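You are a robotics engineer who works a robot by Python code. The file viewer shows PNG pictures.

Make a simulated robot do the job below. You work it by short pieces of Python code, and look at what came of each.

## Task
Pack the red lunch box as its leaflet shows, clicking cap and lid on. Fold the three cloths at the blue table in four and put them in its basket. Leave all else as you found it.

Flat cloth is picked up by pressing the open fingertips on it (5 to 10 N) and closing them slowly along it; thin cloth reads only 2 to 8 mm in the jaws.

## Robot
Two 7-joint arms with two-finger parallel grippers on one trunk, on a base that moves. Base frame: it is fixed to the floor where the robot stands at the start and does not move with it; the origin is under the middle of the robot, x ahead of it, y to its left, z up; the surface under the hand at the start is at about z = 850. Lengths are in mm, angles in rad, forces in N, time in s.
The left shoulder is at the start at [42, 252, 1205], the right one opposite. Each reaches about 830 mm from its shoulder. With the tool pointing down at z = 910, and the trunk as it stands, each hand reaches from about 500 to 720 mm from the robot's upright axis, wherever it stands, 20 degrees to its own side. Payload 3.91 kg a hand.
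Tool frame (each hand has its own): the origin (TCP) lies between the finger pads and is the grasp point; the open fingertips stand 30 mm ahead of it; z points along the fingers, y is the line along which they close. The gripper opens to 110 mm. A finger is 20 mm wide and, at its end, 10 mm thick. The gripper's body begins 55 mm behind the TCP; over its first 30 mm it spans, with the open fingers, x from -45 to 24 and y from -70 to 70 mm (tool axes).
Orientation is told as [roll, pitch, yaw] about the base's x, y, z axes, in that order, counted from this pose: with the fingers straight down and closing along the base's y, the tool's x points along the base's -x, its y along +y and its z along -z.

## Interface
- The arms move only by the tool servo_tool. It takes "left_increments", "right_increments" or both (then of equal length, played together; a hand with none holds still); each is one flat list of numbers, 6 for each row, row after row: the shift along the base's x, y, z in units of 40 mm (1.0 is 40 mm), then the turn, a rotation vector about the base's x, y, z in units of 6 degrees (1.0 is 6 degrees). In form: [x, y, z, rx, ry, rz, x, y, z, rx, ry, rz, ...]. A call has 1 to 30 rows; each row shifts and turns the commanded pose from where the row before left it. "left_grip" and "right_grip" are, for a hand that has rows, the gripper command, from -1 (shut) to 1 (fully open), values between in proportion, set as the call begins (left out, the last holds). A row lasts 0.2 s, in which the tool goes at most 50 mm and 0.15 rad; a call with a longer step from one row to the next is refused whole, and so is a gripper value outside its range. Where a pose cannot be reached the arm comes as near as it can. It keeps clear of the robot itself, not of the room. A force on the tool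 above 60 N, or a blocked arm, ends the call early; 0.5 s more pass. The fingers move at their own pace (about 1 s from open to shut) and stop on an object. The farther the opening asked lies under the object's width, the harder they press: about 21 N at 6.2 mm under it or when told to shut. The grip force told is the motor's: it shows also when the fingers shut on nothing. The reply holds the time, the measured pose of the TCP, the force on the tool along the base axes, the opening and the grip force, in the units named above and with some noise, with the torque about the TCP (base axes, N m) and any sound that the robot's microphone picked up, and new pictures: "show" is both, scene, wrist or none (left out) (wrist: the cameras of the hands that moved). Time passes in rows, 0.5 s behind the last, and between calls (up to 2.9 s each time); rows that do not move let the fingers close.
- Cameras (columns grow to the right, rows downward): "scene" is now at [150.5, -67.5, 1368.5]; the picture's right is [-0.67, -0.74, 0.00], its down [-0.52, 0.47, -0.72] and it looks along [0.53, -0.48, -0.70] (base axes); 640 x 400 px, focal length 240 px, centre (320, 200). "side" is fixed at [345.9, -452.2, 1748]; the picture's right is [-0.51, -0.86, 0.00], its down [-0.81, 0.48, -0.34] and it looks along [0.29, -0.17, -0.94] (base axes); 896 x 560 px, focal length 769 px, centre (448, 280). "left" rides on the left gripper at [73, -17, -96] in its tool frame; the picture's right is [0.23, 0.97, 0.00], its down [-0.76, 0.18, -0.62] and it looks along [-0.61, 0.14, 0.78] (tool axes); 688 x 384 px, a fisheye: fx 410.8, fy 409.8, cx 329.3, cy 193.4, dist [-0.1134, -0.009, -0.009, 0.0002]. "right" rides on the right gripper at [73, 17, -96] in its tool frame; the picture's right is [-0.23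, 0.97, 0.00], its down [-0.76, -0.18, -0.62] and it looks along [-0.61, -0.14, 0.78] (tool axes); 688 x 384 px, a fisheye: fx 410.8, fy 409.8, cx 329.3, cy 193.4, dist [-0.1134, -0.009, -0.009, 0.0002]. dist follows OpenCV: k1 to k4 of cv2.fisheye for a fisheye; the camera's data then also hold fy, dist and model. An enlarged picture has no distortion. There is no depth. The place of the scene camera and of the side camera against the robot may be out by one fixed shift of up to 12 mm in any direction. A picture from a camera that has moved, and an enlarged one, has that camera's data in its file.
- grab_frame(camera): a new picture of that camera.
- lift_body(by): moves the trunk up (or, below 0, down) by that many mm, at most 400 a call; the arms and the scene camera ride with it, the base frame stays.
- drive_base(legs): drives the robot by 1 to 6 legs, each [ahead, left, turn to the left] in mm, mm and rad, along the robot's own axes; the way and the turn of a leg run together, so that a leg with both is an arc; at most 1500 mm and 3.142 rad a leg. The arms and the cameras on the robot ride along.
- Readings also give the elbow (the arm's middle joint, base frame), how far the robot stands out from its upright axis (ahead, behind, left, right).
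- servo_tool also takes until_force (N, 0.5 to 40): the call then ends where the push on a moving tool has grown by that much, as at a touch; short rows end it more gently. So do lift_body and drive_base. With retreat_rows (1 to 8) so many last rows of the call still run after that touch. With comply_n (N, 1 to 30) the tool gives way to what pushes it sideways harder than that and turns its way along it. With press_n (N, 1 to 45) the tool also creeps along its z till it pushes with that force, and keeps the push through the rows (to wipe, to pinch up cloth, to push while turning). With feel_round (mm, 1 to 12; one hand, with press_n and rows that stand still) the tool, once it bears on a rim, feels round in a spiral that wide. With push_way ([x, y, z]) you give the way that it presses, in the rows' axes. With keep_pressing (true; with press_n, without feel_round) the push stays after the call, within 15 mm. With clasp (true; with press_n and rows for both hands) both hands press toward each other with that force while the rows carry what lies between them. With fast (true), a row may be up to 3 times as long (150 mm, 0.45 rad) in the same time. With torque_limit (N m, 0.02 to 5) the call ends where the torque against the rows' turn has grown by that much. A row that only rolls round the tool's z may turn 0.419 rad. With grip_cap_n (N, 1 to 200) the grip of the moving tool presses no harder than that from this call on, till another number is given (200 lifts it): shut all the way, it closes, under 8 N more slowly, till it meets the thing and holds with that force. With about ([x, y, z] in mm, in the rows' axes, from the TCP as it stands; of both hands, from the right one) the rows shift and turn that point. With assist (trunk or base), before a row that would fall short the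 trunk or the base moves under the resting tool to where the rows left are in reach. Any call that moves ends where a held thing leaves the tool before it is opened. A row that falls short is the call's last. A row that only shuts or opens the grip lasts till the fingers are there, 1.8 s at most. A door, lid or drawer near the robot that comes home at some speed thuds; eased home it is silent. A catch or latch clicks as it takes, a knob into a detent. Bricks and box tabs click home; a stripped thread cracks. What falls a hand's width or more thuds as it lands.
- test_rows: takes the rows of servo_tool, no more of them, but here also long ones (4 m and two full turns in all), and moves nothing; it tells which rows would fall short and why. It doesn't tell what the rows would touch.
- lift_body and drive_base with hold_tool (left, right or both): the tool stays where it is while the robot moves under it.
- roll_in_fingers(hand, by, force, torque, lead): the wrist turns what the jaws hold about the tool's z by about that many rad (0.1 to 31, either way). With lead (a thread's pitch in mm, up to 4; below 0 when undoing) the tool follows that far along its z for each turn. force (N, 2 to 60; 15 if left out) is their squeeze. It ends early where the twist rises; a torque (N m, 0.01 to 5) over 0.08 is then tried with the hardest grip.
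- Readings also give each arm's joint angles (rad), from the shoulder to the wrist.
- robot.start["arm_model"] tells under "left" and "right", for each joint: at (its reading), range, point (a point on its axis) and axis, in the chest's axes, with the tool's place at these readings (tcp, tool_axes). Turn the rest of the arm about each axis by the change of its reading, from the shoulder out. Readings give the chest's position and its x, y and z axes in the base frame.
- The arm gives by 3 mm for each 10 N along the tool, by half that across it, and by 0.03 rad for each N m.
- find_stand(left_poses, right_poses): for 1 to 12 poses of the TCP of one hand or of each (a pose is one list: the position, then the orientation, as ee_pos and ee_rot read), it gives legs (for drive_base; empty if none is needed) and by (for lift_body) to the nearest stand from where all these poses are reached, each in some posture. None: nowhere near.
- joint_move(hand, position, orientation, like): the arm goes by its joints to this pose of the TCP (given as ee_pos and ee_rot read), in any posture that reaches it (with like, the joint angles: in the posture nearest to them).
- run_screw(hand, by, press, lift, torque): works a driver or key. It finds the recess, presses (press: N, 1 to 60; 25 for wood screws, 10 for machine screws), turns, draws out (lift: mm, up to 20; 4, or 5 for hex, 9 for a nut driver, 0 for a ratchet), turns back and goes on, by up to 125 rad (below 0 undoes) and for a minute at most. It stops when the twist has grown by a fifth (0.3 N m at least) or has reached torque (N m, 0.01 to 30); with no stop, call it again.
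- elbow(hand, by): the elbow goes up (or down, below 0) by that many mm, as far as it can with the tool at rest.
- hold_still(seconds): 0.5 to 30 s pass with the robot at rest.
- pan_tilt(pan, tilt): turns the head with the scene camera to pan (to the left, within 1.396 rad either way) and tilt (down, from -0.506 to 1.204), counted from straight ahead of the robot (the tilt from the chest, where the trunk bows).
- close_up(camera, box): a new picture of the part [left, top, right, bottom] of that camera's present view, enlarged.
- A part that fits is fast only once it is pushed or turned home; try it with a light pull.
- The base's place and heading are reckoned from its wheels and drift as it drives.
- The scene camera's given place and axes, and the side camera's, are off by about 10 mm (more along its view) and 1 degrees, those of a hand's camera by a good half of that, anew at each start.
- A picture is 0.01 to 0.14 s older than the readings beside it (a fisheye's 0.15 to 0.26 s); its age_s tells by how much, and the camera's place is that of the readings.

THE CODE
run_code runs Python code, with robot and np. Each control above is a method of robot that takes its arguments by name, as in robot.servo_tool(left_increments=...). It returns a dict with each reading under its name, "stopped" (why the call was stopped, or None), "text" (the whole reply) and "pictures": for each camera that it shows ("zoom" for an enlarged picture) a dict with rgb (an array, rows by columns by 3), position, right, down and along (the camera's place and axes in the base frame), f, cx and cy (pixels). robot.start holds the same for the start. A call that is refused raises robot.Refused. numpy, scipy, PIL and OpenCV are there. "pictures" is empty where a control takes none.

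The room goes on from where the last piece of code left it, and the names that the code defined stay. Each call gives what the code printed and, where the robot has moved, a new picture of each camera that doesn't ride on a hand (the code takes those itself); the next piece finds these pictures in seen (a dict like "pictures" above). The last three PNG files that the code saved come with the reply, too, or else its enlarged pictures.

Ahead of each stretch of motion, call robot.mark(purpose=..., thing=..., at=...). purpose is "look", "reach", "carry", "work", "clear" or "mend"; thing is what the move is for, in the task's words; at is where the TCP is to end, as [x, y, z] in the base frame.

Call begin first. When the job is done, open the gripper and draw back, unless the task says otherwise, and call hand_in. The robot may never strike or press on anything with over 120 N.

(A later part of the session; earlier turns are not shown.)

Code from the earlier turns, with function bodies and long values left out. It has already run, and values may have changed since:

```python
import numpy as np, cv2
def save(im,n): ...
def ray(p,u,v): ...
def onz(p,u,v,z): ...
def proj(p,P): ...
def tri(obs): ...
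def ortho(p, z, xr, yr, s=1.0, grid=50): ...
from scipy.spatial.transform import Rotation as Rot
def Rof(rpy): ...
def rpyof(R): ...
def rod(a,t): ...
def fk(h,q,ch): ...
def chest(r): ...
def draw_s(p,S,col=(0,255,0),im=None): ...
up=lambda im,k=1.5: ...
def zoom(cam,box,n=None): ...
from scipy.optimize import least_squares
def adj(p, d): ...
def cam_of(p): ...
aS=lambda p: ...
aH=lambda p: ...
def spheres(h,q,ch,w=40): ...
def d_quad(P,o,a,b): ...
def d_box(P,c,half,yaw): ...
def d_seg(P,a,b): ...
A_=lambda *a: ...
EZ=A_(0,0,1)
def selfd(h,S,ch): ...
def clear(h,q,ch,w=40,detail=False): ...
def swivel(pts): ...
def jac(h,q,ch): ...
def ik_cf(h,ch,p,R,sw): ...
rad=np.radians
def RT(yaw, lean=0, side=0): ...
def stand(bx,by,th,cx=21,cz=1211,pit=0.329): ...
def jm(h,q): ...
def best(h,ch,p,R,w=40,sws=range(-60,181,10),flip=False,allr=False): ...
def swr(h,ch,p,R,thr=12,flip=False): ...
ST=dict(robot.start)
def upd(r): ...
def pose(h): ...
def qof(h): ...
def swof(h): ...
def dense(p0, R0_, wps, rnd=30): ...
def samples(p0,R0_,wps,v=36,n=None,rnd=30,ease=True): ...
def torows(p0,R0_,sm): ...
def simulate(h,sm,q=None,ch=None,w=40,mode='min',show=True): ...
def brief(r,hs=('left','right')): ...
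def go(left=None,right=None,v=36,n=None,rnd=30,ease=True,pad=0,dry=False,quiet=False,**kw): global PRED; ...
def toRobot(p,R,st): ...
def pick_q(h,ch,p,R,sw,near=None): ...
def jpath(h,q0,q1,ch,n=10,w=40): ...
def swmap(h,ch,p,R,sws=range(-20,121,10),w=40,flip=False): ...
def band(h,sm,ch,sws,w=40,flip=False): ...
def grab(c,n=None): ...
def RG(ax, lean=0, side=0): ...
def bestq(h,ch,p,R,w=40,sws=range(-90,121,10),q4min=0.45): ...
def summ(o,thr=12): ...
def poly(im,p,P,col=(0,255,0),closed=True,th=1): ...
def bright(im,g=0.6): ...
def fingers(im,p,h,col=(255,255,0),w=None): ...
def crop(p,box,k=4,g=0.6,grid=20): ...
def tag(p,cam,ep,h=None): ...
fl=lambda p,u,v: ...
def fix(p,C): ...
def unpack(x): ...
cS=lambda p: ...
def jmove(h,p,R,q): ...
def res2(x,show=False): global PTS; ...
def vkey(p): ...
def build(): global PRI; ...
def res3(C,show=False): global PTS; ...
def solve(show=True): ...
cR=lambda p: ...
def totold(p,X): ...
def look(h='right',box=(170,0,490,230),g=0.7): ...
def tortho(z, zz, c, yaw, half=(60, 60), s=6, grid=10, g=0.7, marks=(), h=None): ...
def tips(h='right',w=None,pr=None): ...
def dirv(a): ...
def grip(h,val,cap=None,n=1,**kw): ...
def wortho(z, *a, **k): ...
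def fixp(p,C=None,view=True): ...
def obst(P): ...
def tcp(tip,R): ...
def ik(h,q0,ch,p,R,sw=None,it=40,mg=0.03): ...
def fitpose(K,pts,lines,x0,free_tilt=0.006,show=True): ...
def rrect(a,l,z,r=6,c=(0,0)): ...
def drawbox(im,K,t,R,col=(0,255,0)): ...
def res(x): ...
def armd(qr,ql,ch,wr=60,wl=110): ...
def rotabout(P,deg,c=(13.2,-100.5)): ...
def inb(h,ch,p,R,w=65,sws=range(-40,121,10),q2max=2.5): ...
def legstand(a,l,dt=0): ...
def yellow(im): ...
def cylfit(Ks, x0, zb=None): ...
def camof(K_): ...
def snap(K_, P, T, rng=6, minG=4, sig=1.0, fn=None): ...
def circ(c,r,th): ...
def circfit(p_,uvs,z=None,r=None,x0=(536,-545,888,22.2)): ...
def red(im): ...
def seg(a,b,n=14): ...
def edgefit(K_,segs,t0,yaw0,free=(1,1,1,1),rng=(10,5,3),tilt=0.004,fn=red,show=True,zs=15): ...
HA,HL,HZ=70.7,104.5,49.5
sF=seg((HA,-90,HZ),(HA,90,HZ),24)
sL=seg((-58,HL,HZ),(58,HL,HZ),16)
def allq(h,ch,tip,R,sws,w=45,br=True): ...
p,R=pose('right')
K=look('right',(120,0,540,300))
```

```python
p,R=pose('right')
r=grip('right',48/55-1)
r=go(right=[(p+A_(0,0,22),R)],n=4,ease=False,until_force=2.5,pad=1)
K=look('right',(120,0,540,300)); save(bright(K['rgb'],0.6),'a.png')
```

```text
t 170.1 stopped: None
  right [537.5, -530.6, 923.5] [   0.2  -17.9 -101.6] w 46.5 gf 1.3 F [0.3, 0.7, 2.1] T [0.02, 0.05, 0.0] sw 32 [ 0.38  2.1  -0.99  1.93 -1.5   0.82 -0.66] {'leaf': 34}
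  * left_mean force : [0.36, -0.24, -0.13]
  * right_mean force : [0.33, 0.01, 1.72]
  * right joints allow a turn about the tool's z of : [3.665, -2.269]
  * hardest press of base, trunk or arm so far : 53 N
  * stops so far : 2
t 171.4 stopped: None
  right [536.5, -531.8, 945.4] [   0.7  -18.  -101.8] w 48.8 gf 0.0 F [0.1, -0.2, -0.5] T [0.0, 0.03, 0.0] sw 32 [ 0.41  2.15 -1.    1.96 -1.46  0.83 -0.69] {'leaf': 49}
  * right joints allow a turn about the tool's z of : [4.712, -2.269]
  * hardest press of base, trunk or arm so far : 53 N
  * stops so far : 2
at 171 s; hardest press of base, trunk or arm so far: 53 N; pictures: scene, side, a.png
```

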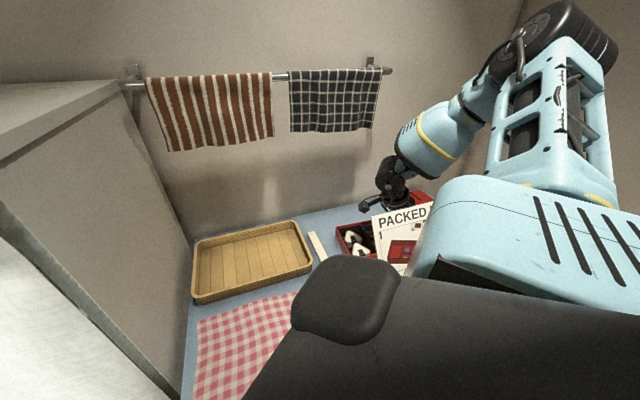

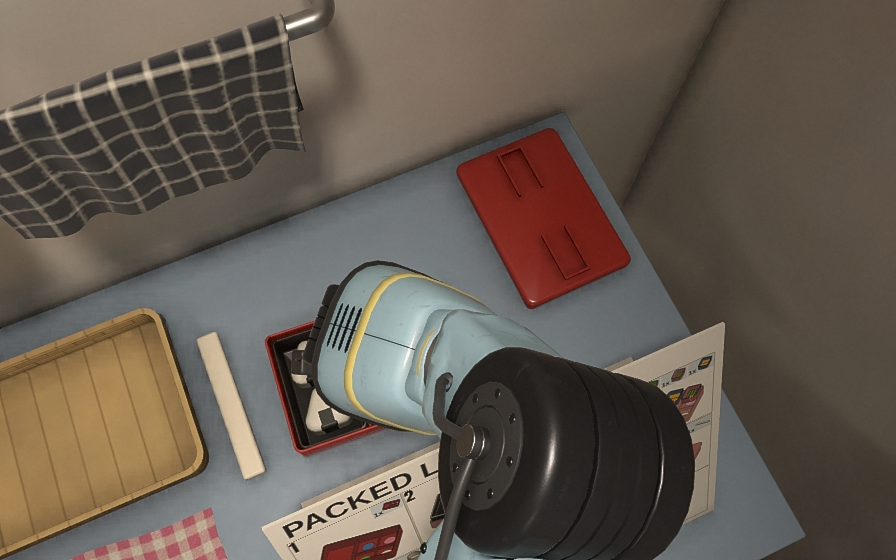

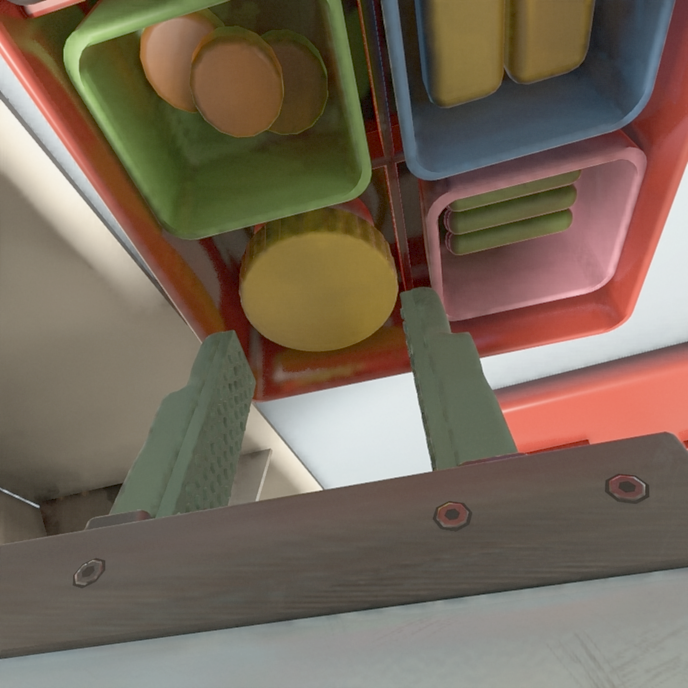

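```python
p,R=pose('right'); ch=chest(ST)
Rl=RT(175,-10)
wp=[(p+A_(3,-8,25),R),(A_(568,-610,990),RT(-128,8))]
qs=simulate('right',samples(p,R,wp,v=40,rnd=20),w=50)
qa=qs[-1]; qb=pick_q('right',ch,tcp(A_(603,-765,915),Rl),Rl,-8,near=qa); print(qb.round(2))
jpath('right',qa,qb,ch,w=50)
```

```text
0 [ 539. -538.  962.] ok sw 31 [ 0.44  2.19 -1.01  1.95 -1.41  0.84 -0.75] {'leaf': 62}
1 [ 545. -554.  974.] ok sw 32 [ 0.48  2.2  -1.05  1.87 -1.3   0.86 -0.81] {'leaf': 66}
2 [ 553. -572.  979.] ok sw 33 [ 0.53  2.18 -1.09  1.78 -1.19  0.89 -0.85] {'leaf': 72}
3 [ 560. -590.  984.] ok sw 34 [ 0.57  2.16 -1.12  1.68 -1.09  0.92 -0.88] {'leaf': 78}
4 [ 565. -604.  988.] ok sw 35 [ 0.6   2.14 -1.15  1.6  -1.02  0.96 -0.9 ] {'dark': 80}
5 [ 568. -610.  990.] ok sw 35 [ 0.61  2.13 -1.16  1.57 -0.99  0.97 -0.9 ] {'dark': 80}
[-0.05  1.87 -1.32  0.84  0.33  0.91 -0.99]
0.0 [ 568. -610.  990.] tilt 8 sw 36 {'dark': 80}
0.1 [ 566. -619.  978.] tilt 7 sw 32 {}
0.2 [ 565. -629.  968.] tilt 7 sw 28 {'leaf': 80}
0.3 [ 565. -641.  959.] tilt 7 sw 23 {'leaf': 78}
0.4 [ 567. -654.  951.] tilt 7 sw 19 {'leaf': 77}
0.5 [ 570. -669.  945.] tilt 6 sw 15 {'leaf': 75}
0.6 [ 574. -686.  941.] tilt 5 sw 10 {'leaf': 73}
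0.7 [ 579. -704.  938.] tilt 4 sw 6 {'leaf': 70}
0.8 [ 585. -723.  938.] tilt 4 sw 1 {'leaf': 68}
0.9 [ 591. -744.  940.] tilt 7 sw -3 {'leaf': 66}
1.0 [ 598. -765.  944.] tilt 10 sw -8 {'leaf': 65}
at 171 s; hardest press of base, trunk or arm so far: 53 N; pictures: none, as the robot has not moved
```

```python
robot.mark(purpose='reach',thing='lid',at=[600.,-769.,899.])
r=go(right=wp,v=42,rnd=20,right_grip=54/55-1)
r=jmove('right',tcp(A_(603,-765,915),Rl),Rl,qb)
L1=look('right',(60,0,600,260)); save(bright(L1['rgb'],0.7),'a.png')
SB2=tag(zoom('side',(240,260,500,480)),'side',0); save(bright(SB2['rgb'],0.7),'b.png')
```

```text
t 172.9 stopped: None
  right [568.0, -610.2, 989.3] [  -0.3   -8.  -127.8] w 53.6 gf 0.2 F [0.0, 0.0, -0.2] T [0.01, 0.01, 0.01] sw 36 [ 0.61  2.13 -1.16  1.56 -0.99  0.98 -0.91] {'dark': 79}
  * right joints allow a turn about the tool's z of : [5.236, -2.094]
  * hardest press of base, trunk or arm so far : 53 N
  * stops so far : 2
t 175.5 stopped: None
  right [598.2, -764.8, 944.6] [-1.000e-01  1.020e+01  1.751e+02] w 53.6 gf 0.1 F [-0.2, 0.3, 0.1] T [-0.04, -0.03, -0.01] sw -7 [-0.02  1.87 -1.33  0.84  0.31  0.91 -0.98] {'leaf': 65}
  * hardest press of base, trunk or arm so far : 53 N
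  * stops so far : 2
  asked q [-0.05  1.87 -1.32  0.84  0.33  0.91 -0.99]
at 176 s; hardest press of base, trunk or arm so far: 53 N; pictures: scene, side, a.png, b.png
```

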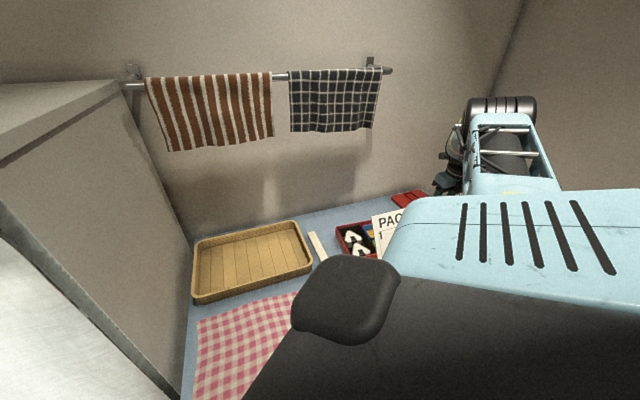

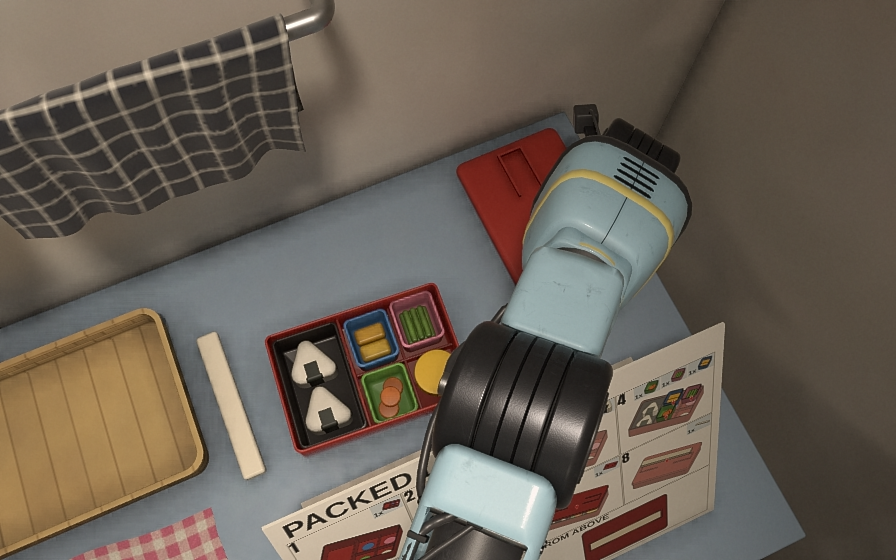

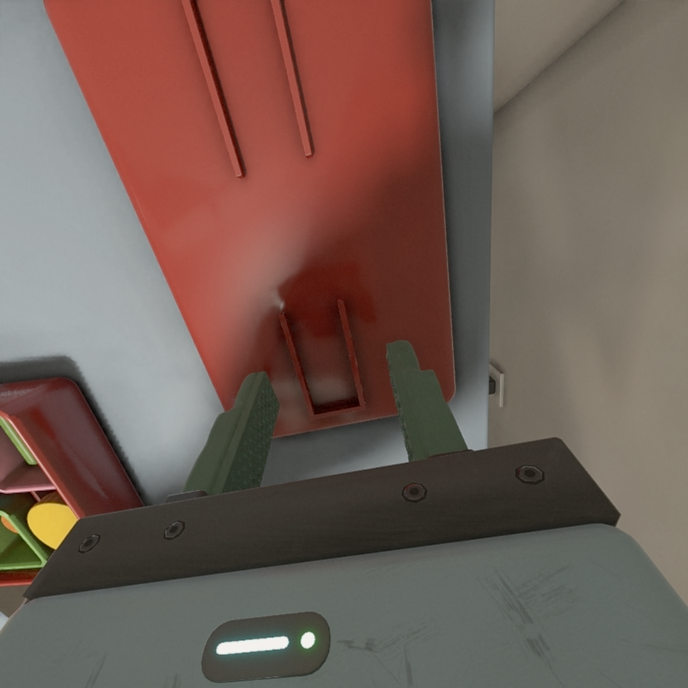

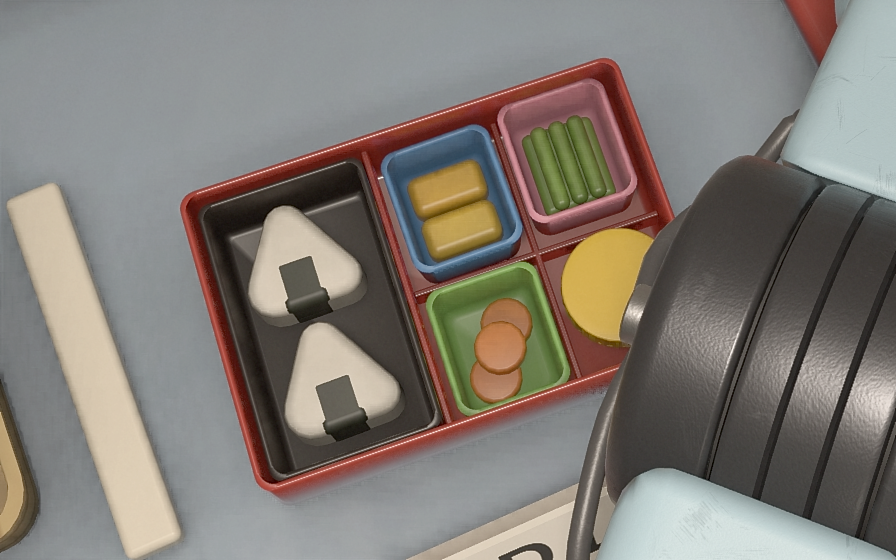

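```python
L2=look('right',(200,0,440,220)); save(bright(L2['rgb'],0.6),'a.png')
L3=look('right',(270,70,390,190)); save(bright(L3['rgb'],0.55),'b.png')
tS2,RS2,yS2,uv=edgefit(SB2,[sF,seg((20,-HL,HZ),(58,-HL,HZ),10),sL],(576.6,-482,857),-11.2,zs=3)
```

```text
edgefit [ 573.6 -484.4  856.7  -11. ] tilt [ 0.04 -0.02] n 50 / 50 med 0.02
at 176 s; hardest press of base, trunk or arm so far: 53 N; pictures: a.png, b.png
```

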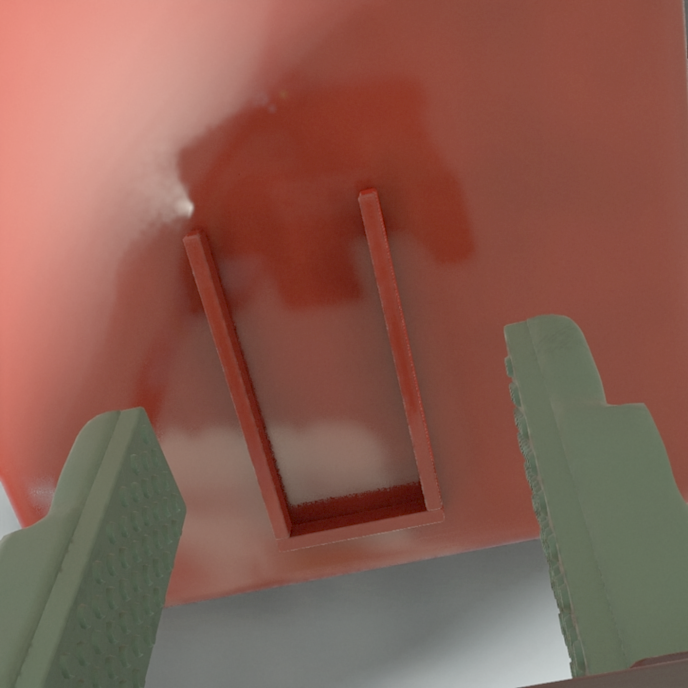

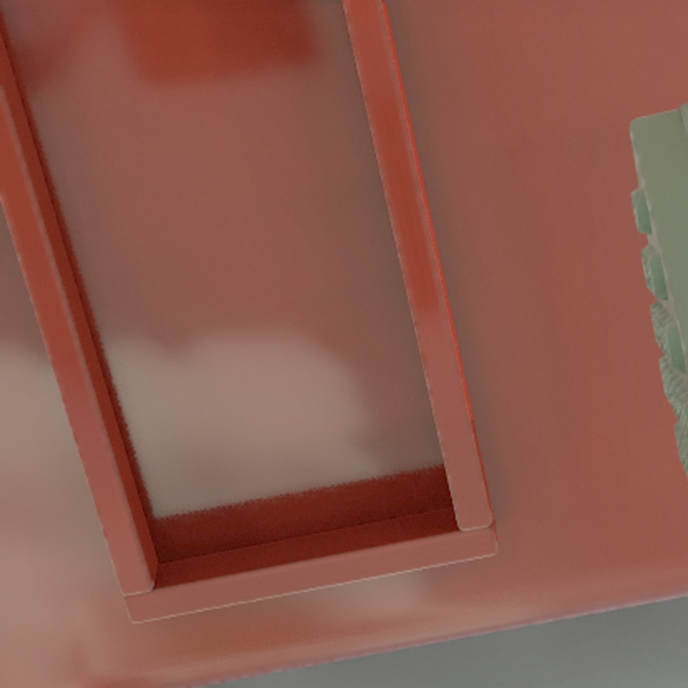

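```python
RH=4.0
def ptfit(obs,x0,tilt=0.006,zs=20,show=True):
    def T(x): return np.array(x[:3]),Rot.from_rotvec([x[4],x[5],0]).as_matrix()@rod(EZ,rad(x[3]))
    C=[(camof(K_),pts) for K_,pts in obs]
    def rs(x):
        t,R=T(x); e=[]
        for p_,pts in C:
            for m,uv in pts: e+=list(np.cross(t+R@A_(*m)-p_['position'],ray(p_,*uv))/0.3)
        return np.array(e+[x[4]/tilt,x[5]/tilt,(x[2]-x0[2])/zs])
    s=least_squares(rs,list(x0)+[0,0],x_scale=[1,1,1,1,.01,.01])
    if show: print('fit',s.x[:4].round(1),'tilt',np.degrees(s.x[4:]).round(1),'res mm',(np.linalg.norm(s.fun[:-3].reshape(-1,3),axis=1)*0.3).round(1))
    return T(s.x)+(s.x[3],)
o2=[((-30.5,17.3,RH),(183,239)),((-30.5,14.5,RH),(199,235)),((-30.5,-14.5,RH),(359,196)),((-30.5,-17.3,RH),(376,192)),((-94.9,17.3,RH),(280,551)),((-94.9,-17.3,RH),(444,519))]
o1=[((30.5,17.3,RH),(235,177)),((30.5,-17.3,RH),(314,155))]
tL,RL,yL=ptfit([(L2,o2),(L1,o1)],(648,-770,868,-5))
def drawlid(im,K_,t,R,col=(0,255,0),hu=106.5,hv=73,z=-3):
    p_=camof(K_); W=lambda P:np.array(P,float)@R.T+t
    poly(im,p_,W(rrect(hu,hv,z,10)),col)
    for s in(-1,1): poly(im,p_,W([(s*30.5,17.3,RH),(s*94.9,17.3,RH),(s*94.9,-17.3,RH),(s*30.5,-17.3,RH)]),col,False)
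im=bright(L1['rgb'],0.7).copy(); drawlid(im,L1,tL,RL); save(im,'a.png')
save(tortho(L1,tL[2],tL,yL,half=(130,90),s=4,marks=tips()),'b.png')
print('grip pt',tL+RL@A_(-42,0,0))
```

```text
fit [ 660.1 -763.1  871.2   -5.3] tilt [ 0.3 -0.5] res mm [0.5 0.2 0.2 0.4 0.2 0.4 1.1 1.2]
grip pt [ 618.3321556  -759.22453696  870.93411841]
at 176 s; hardest press of base, trunk or arm so far: 53 N; pictures: a.png, b.png
```

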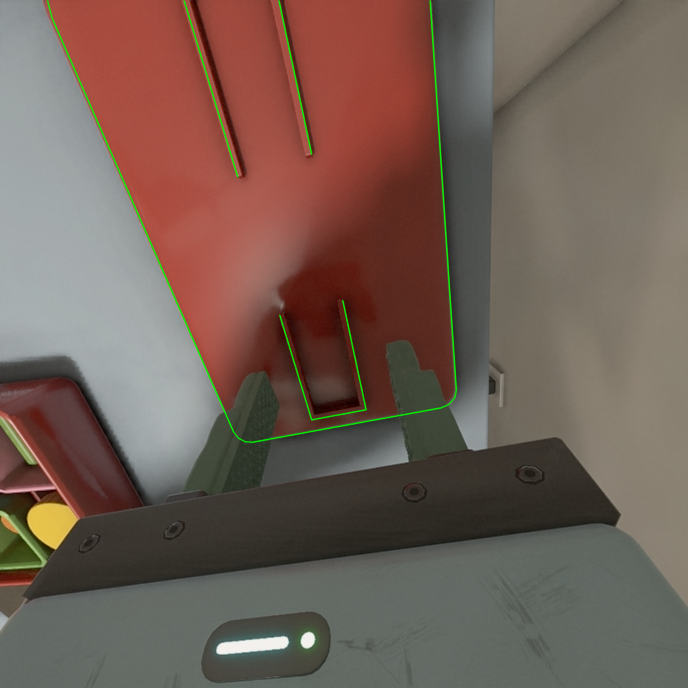

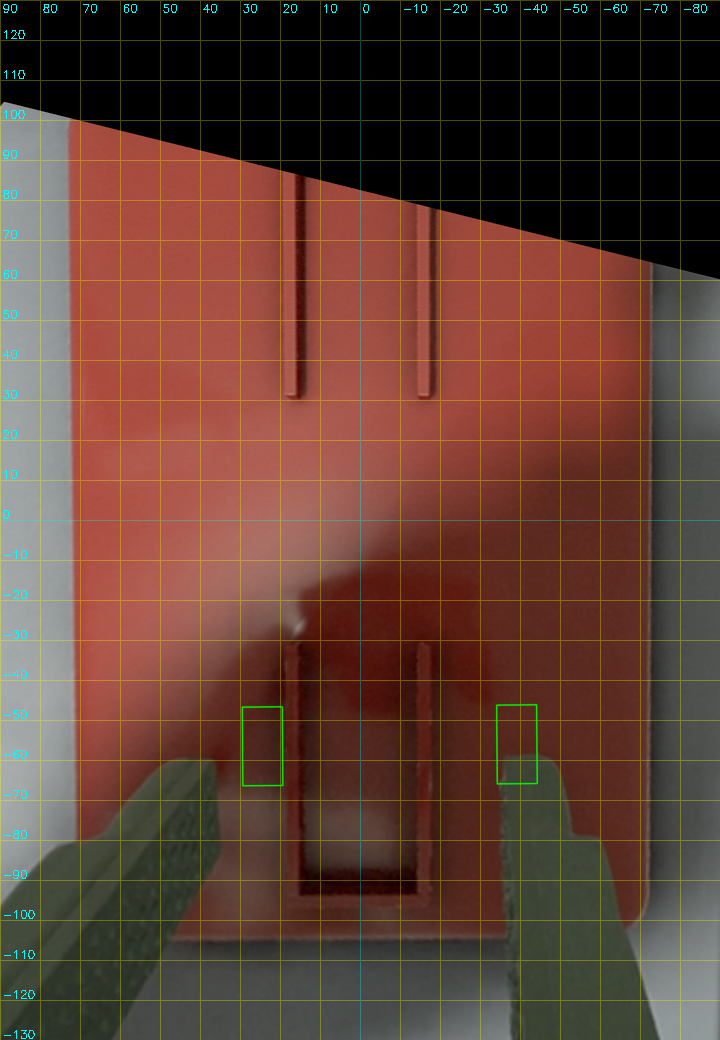

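```python
tL,RL,yL=ptfit([(L2,o2),(L1,o1)],(648,-770,868,-5),tilt=0.03)
gp=tL+RL@A_(-42,0,0); print(gp)
Rg=RT(180+yL,-10)
go(right=[(tcp(gp+A_(0,0,14),Rg),Rg),(tcp(gp+A_(0,0,-3),Rg),Rg)],n=7,rnd=10,dry=True)
```

```text
fit [ 660.1 -763.1  872.    -5.5] tilt [ 2.5 -1.6] res mm [0.4 0.2 0.2 0.4 0.2 0.2 0.9 1. ]
[ 618.27723627 -759.11850255  870.98439648]
right
0 [ 600. -764.  941.] ok sw -6 [-0.03  1.86 -1.31  0.83  0.3   0.91 -0.97] {'leaf': 64}
1 [ 604. -762.  933.] ok sw -4 [-0.06  1.83 -1.26  0.81  0.27  0.9  -0.95] {'leaf': 61}
2 [ 608. -761.  924.] ok sw -3 [-0.08  1.81 -1.21  0.78  0.24  0.9  -0.92] {'leaf': 58, 'wall': 80}
3 [ 612. -759.  916.] ok sw -1 [-0.11  1.79 -1.16  0.76  0.2   0.9  -0.9 ] {'leaf': 54, 'wall': 76}
4 [ 613. -759.  908.] ok sw 0 [-0.13  1.76 -1.11  0.73  0.16  0.89 -0.88] {'leaf': 50, 'wall': 75}
5 [ 613. -759.  901.] ok sw 0 [-0.14  1.74 -1.08  0.72  0.14  0.89 -0.87] {'leaf': 47, 'wall': 75}
6 [ 613. -759.  898.] ok sw 1 [-0.14  1.73 -1.07  0.71  0.13  0.89 -0.87] {'leaf': 45, 'wall': 75}
every row is in reach
at 176 s; hardest press of base, trunk or arm so far: 53 N; pictures: scene, side
```

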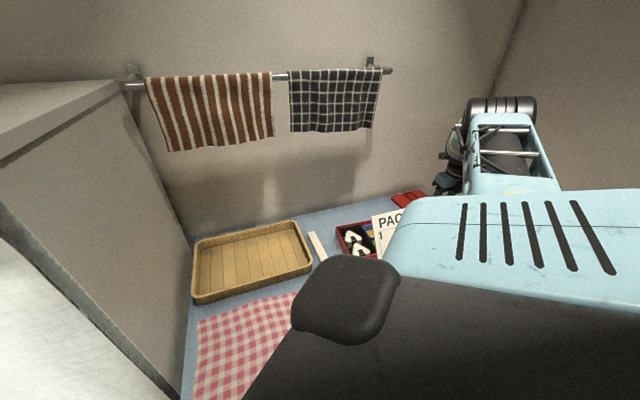

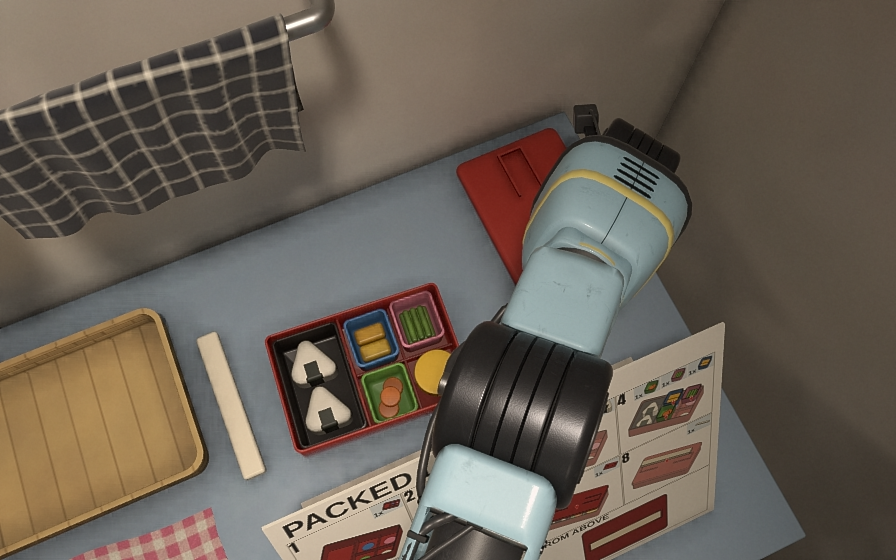

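```python
Rg=RT(174.7,-8.5)
r=go(right=[(tcp(gp+A_(0,0,14),Rg),Rg),(tcp(gp+A_(0,0,-4),Rg),Rg)],n=9,rnd=10,until_force=2.5,right_grip=46/55-1,grip_cap_n=200,pad=1)
L4=look('right',(200,0,440,220)); save(bright(L4['rgb'],0.6),'a.png')
p,R=pose('right'); print(p+30*R[:,2])
```

```text
t 178.3 stopped: stopped in row 9 (right hand): the force on the tool changed by as much as was asked; the commanded pose now lies on the row's line, as far along as the tool got
  right [612.9, -758.2, 902.5] [  0.2   8.3 174.9] w 45.8 gf 0.0 F [-0.2, 0.1, 0.9] T [0.0, -0.03, 0.0] sw 3 [-0.16  1.73 -1.04  0.68  0.07  0.93 -0.84] {'leaf': 49, 'wall': 71}
  * right joints allow a turn about the tool's z of : [4.014, -2.269]
  * hardest press of base, trunk or arm so far : 53 N
  * stops so far : 2
  * stopped in row 9 (right hand) : the force on the tool changed by as much as was asked; the commanded pose now lies on the row's line, as far along as the tool got
[ 617.20979061 -758.67317206  872.81495641]
at 178 s; hardest press of base, trunk or arm so far: 53 N; pictures: scene, side, a.png
```

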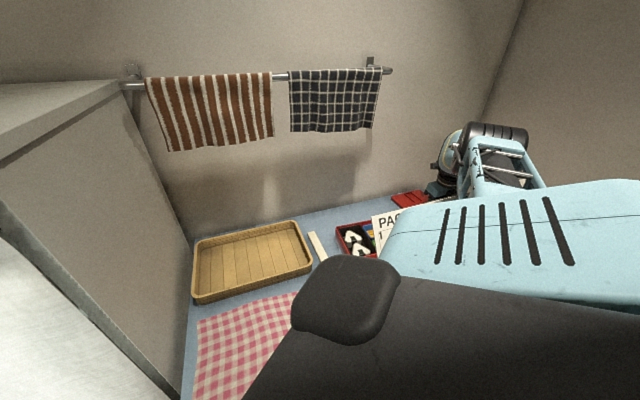

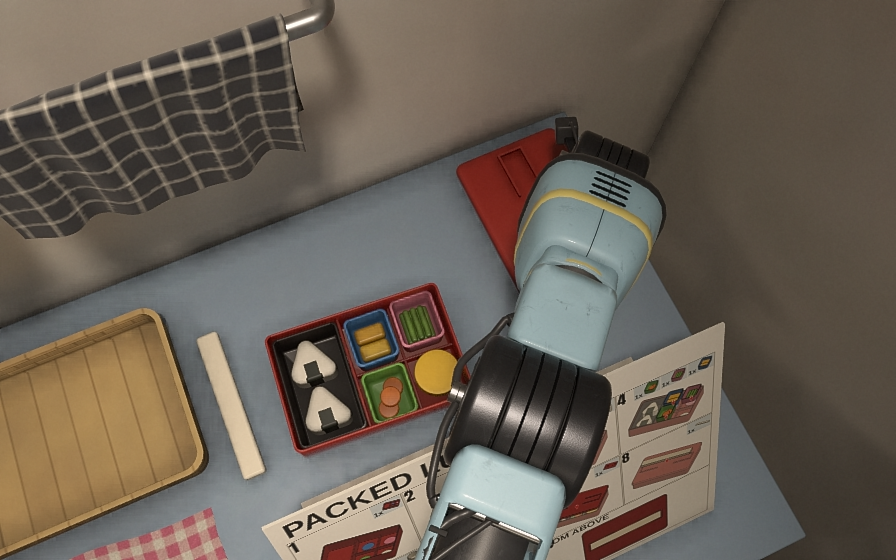

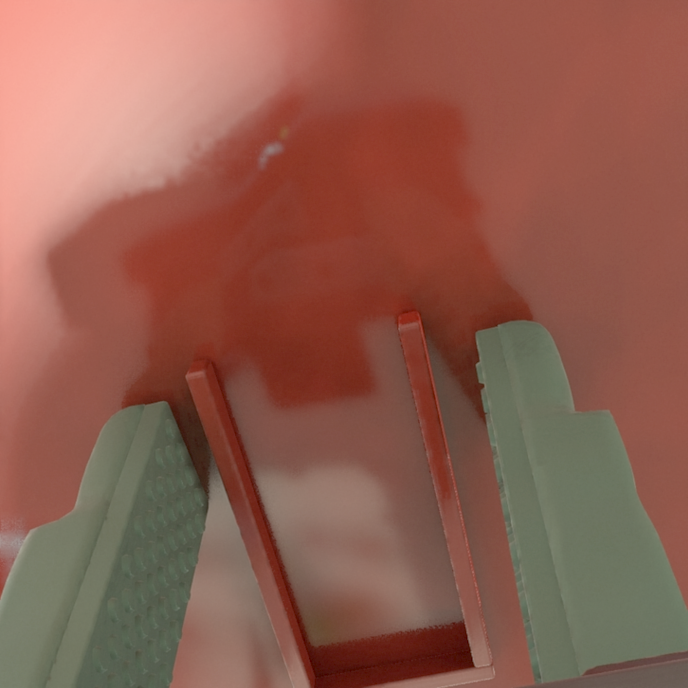

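```python
r=upd(robot.servo_tool(right_increments=[0,0.8/40,-0.4/40,0,0,0]+[0.]*6*4,right_grip=-1)); brief(r,('right',))
L5=look('right',(60,0,600,260)); L5z=look('right',(200,0,440,220)); PL5=pose('right')
p,R=pose('right')
robot.mark(purpose='carry',thing='lid',at=[569.,-528.,940.])
r=go(right=[(p+A_(-2,2,30),R)],n=4,pad=1)
L6=look('right',(60,0,600,260)); L6z=look('right',(200,0,440,220))
save(np.hstack([bright(L5['rgb'],0.7),bright(L6['rgb'],0.7)]),'a.png'); save(np.hstack([bright(L5z['rgb'],0.6),bright(L6z['rgb'],0.6)]),'b.png')
```

```text
t 179.6 stopped: None
  right [613.1, -757.5, 902.5] [1.000e-01 8.200e+00 1.744e+02] w 34.5 gf 20.9 F [-0.4, 0.1, 0.2] T [-0.04, -0.04, 0.0] sw 2 [-0.16  1.74 -1.04  0.69  0.07  0.92 -0.83] {'leaf': 49, 'wall': 71}
  * left_mean force : [0.39, -0.1, -0.08]
  * right_mean force : [-0.35, 0.06, 0.37]
  * right joints allow a turn about the tool's z of : [4.014, -2.269]
  * hardest press of base, trunk or arm so far : 53 N
  * stops so far : 2
t 180.8 stopped: None
  right [611.1, -755.6, 932.0] [1.000e-01 8.200e+00 1.744e+02] w 34.5 gf 20.9 F [-0.2, 0.2, -1.3] T [-0.02, 0.03, -0.01] sw -3 [-0.1   1.83 -1.18  0.78  0.18  0.93 -0.87] {'leaf': 66, 'wall': 74}
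  * right joints allow a turn about the tool's z of : [4.189, -2.269]
  * hardest press of base, trunk or arm so far : 53 N
  * stops so far : 2
at 181 s; hardest press of base, trunk or arm so far: 53 N; pictures: scene, side, a.png, b.png
```

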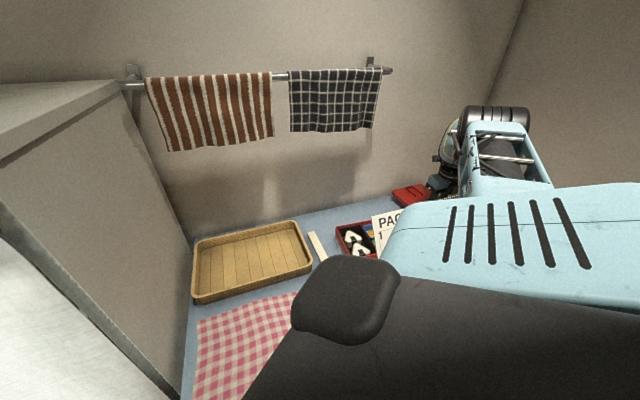

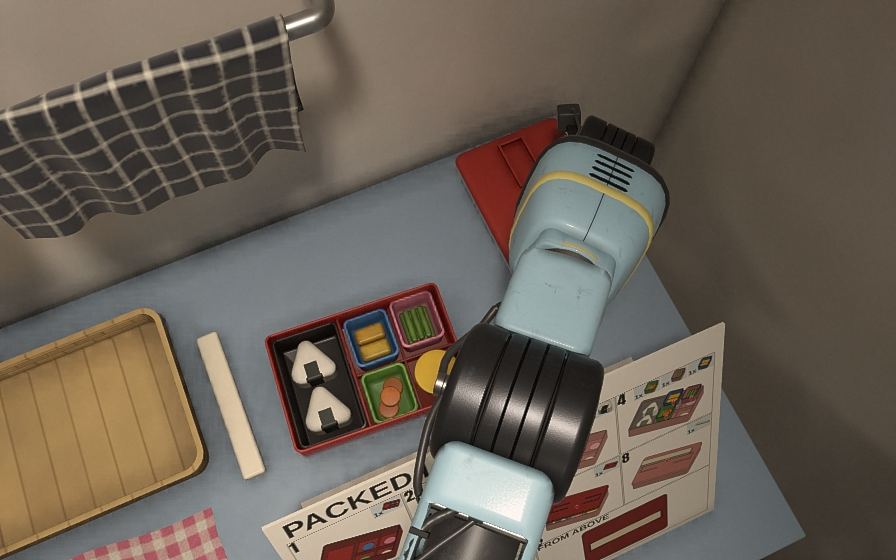

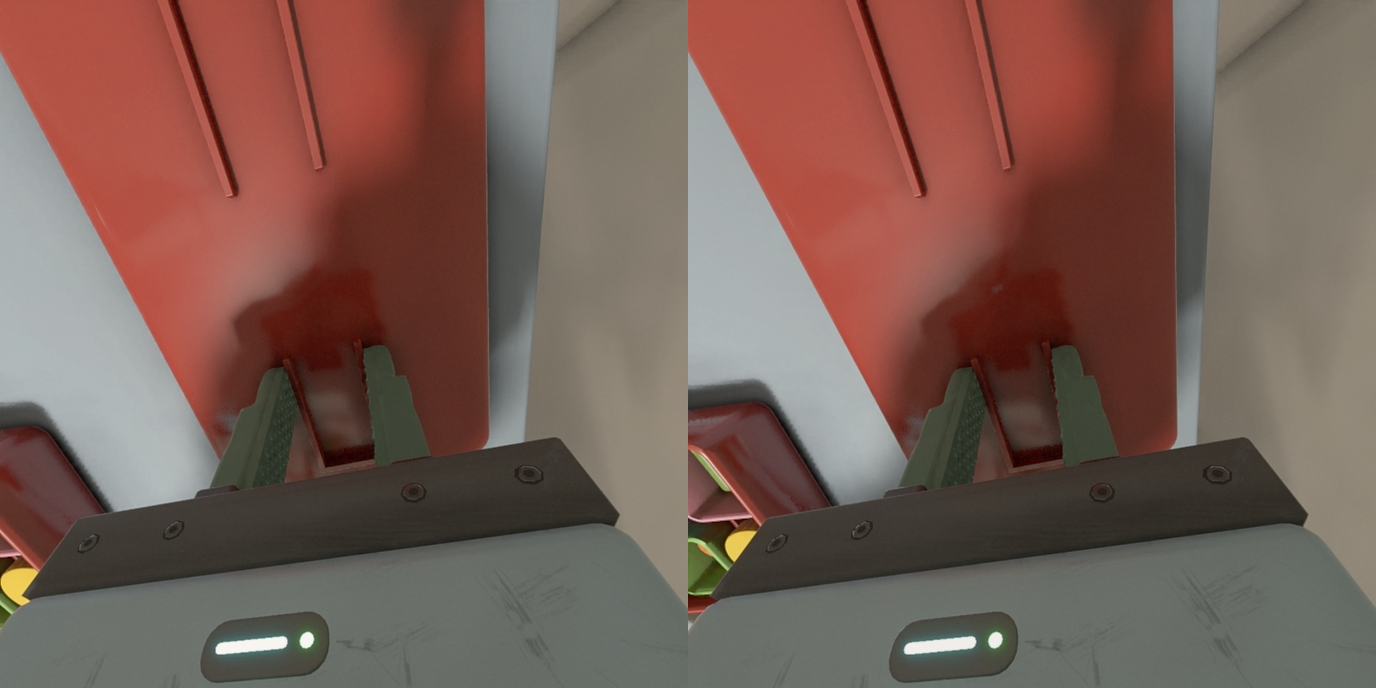

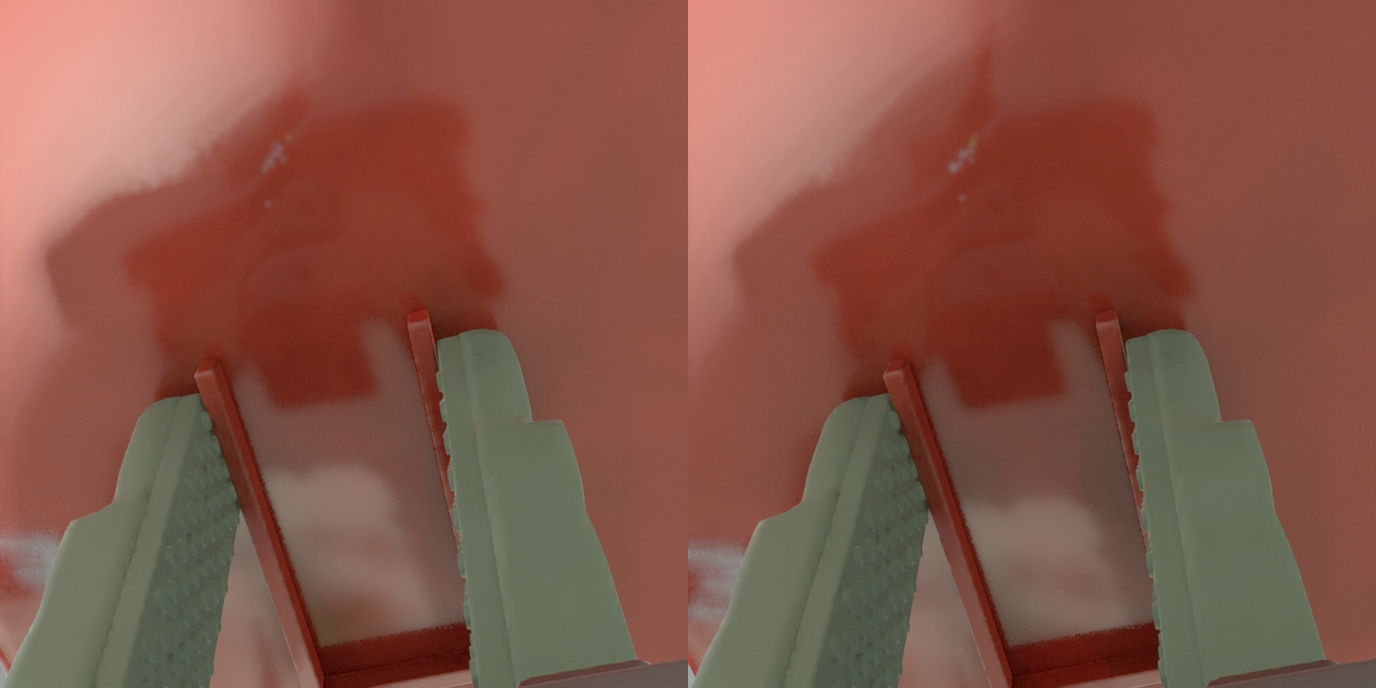

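```python
save(cv2.resize(bright(L6['rgb'],0.7)[120:240,190:360],None,fx=6,fy=6,interpolation=cv2.INTER_CUBIC),'a.png')
o6z=[((-30.5,17.3,RH),(195,376)),((-30.5,14.5,RH),(214,371)),((-30.5,-14.5,RH),(408,324)),((-30.5,-17.3,RH),(428,319))]
o6=[((30.5,17.3,RH),(227,197)),((30.5,-17.3,RH),(326,168))]
p,R=pose('right')
t6,R6,y6=ptfit([(L6z,o6z),(L6,o6)],(658,-760,901,-5.5),tilt=0.004)
e6=[seg((-60,73,-3),(70,73,-3),20),seg((-90,-73,-3),(70,-73,-3),20)]
im=bright(L6['rgb'],0.7).copy(); drawlid(im,L6,t6,R6); save(im,'b.png')
lidoff=R.T@(t6-p); lidR=R.T@rod(EZ,rad(y6)); print(lidoff, p+30*R[:,2]-t6)
```

```text
fit [ 658.  -759.9  900.1   -5.8] tilt [ 0.1 -0. ] res mm [0.4 0.2 0.4 0.5 0.6 0.9]
[42.07343868 -0.32972525 38.27843146] [-42.65061012   3.86098636   2.19855166]
at 181 s; hardest press of base, trunk or arm so far: 53 N; pictures: a.png, b.png
```

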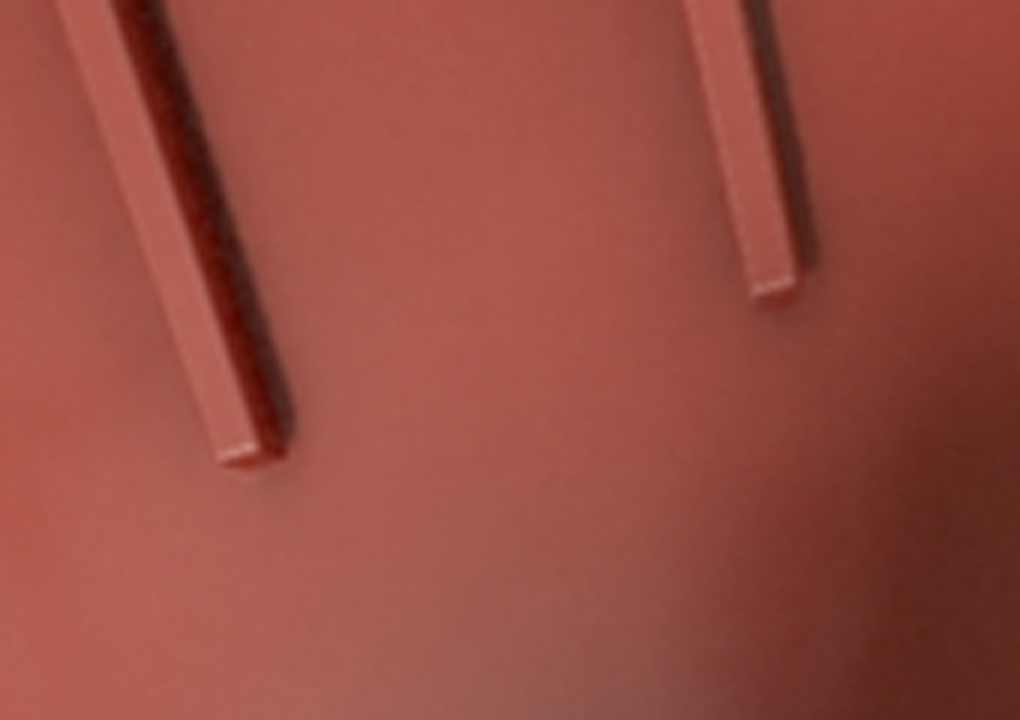

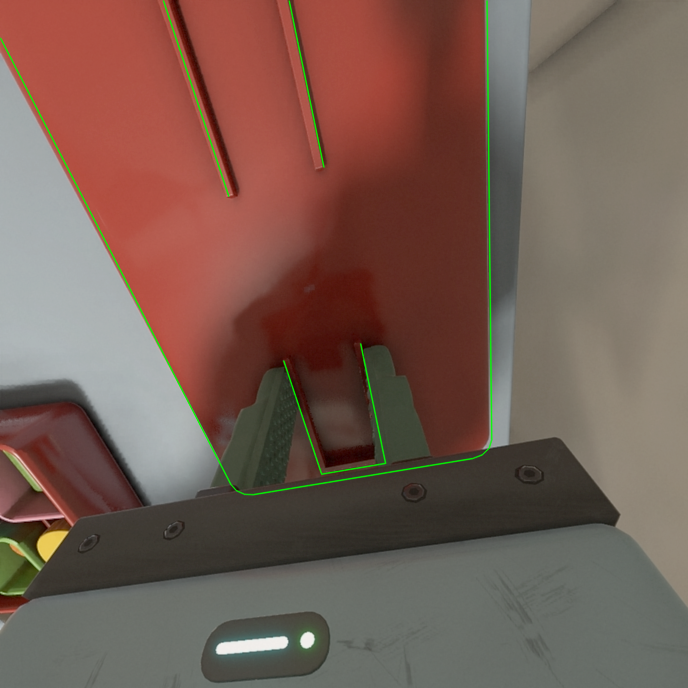

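```python
o6=[((30.5,17.3,RH),(226.3,196.8)),((30.5,-17.3,RH),(322.5,166.7))]
t6,R6,y6=ptfit([(L6z,o6z),(L6,o6)],(658,-760,901,-5.5),tilt=0.004)
p,R=pose('right'); RL0=R.copy()
lidoff=R.T@(t6-p); lidR=R.T@rod(EZ,rad(y6))
def lidpose(c,yaw):
    Rt=rod(EZ,rad(yaw))@lidR.T; return np.array(c,float)-Rt@lidoff,Rt
pe,Re=lidpose((577.9,-481.2,934),-11.8+90); print(pe)
wp=[(p+A_(-28,18,42),R),(A_(570,-640,982),rod(EZ,rad(32))@R),(pe+A_(0,-8,12),Re),(pe,Re)]
sm=samples(p,R,wp,v=34,rnd=30)
qs=simulate('right',sm,w=36)
cor=np.array([(u,v,-17) for u in(-107,107) for v in(-74,74)],float)
for pp,RR in sm:
    C=pp+RR@lidoff+cor@(RR@lidR).T; o=obst(C); print({k:int(v.min()) for k,v in o.items() if v.min()<70})
```

```text
fit [ 658.2 -759.7  900.4   -5.2] tilt [0.1 0. ] res mm [0.3 0.1 0.2 0.3 0.2 0.4]
[ 568.45456075 -527.5189591   965.57625194]
0 [ 603. -750.  945.] ok sw -5 [-0.05  1.9  -1.26  0.89  0.24  0.9  -0.91] {'leaf': 73}
1 [ 588. -738.  966.] ok sw -6 [ 0.01  2.01 -1.36  1.05  0.29  0.85 -0.97] {'leaf': 77}
2 [ 581. -722.  975.] ok sw -5 [ 0.06  2.07 -1.38  1.17  0.29  0.81 -1.05] {}
3 [ 578. -703.  977.] ok sw -3 [ 0.08  2.12 -1.37  1.26  0.26  0.77 -1.14] {}
4 [ 576. -684.  978.] ok sw -1 [ 0.11  2.15 -1.35  1.34  0.23  0.74 -1.22] {}
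5 [ 573. -665.  980.] ok sw 0 [ 0.13  2.19 -1.34  1.41  0.2   0.71 -1.3 ] {}
6 [ 571. -647.  981.] ok sw 1 [ 0.15  2.22 -1.32  1.48  0.17  0.69 -1.37] {}
7 [ 570. -632.  982.] ok sw 3 [ 0.17  2.23 -1.3   1.52  0.13  0.67 -1.43] {}
8 [ 570. -619.  981.] ok sw 4 [ 0.18  2.24 -1.28  1.55  0.09  0.67 -1.5 ] {}
9 [ 570. -607.  981.] ok sw 6 [ 0.19  2.25 -1.26  1.58  0.05  0.66 -1.56] {}
10 [ 569. -594.  980.] ok sw 7 [ 0.2   2.26 -1.24  1.61  0.01  0.65 -1.62] {}
11 [ 569. -581.  980.] ok sw 9 [ 0.21  2.27 -1.21  1.64 -0.03  0.65 -1.68] {}
12 [ 569. -569.  979.] ok sw 10 [ 0.22  2.27 -1.19  1.66 -0.07  0.65 -1.73] {}
13 [ 569. -556.  978.] ok sw 11 [ 0.22  2.28 -1.16  1.69 -0.11  0.65 -1.79] {}
14 [ 569. -544.  977.] ok sw 12 [ 0.22  2.28 -1.13  1.71 -0.15  0.65 -1.84] {}
15 [ 568. -534.  974.] ok sw 13 [ 0.21  2.28 -1.11  1.73 -0.18  0.64 -1.86] {}
16 [ 568. -528.  966.] ok sw 13 [ 0.19  2.27 -1.09  1.74 -0.18  0.61 -1.85] {}
{'wall': 17, 'table': 46}
{'wall': 32, 'table': 67}
{'wall': 36}
{'wall': 35}
{'wall': 36}
{'wall': 40}
{'leaf': 69, 'wall': 45}
{'leaf': 64, 'wall': 50}
{'leaf': 61, 'wall': 57}
{'leaf': 58, 'wall': 65}
{'leaf': 57}
{'leaf': 57}
{'leaf': 57}
{'leaf': 59}
{'leaf': 61}
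{'leaf': 61}
{'leaf': 57, 'table': 67}
at 181 s; hardest press of base, trunk or arm so far: 53 N; pictures: none, as the robot has not moved
```

```python
r=go(right=wp,v=32,rnd=30,pad=1)
L7=look('right',(60,0,600,260)); save(bright(L7['rgb'],0.7),'a.png')
SB3=tag(zoom('side',(230,250,500,480)),'side',0); save(bright(SB3['rgb'],0.7),'b.png')
GL=grab('left'); save(bright(GL['rgb'],0.8),'c.png')
```

```text
t 185.0 stopped: None
  right [568.2, -527.6, 965.3] [ 1.000e-01  8.600e+00 -1.019e+02] w 34.5 gf 20.6 F [-0.2, 0.0, -1.0] T [-0.07, -0.02, -0.02] sw 14 [ 0.2   2.26 -1.09  1.74 -0.18  0.61 -1.87] {}
  * right joints allow a turn about the tool's z of : [5.76, -1.745]
  * hardest press of base, trunk or arm so far : 53 N
  * stops so far : 2
at 185 s; hardest press of base, trunk or arm so far: 53 N; pictures: scene, side, a.png, b.png, c.png
```

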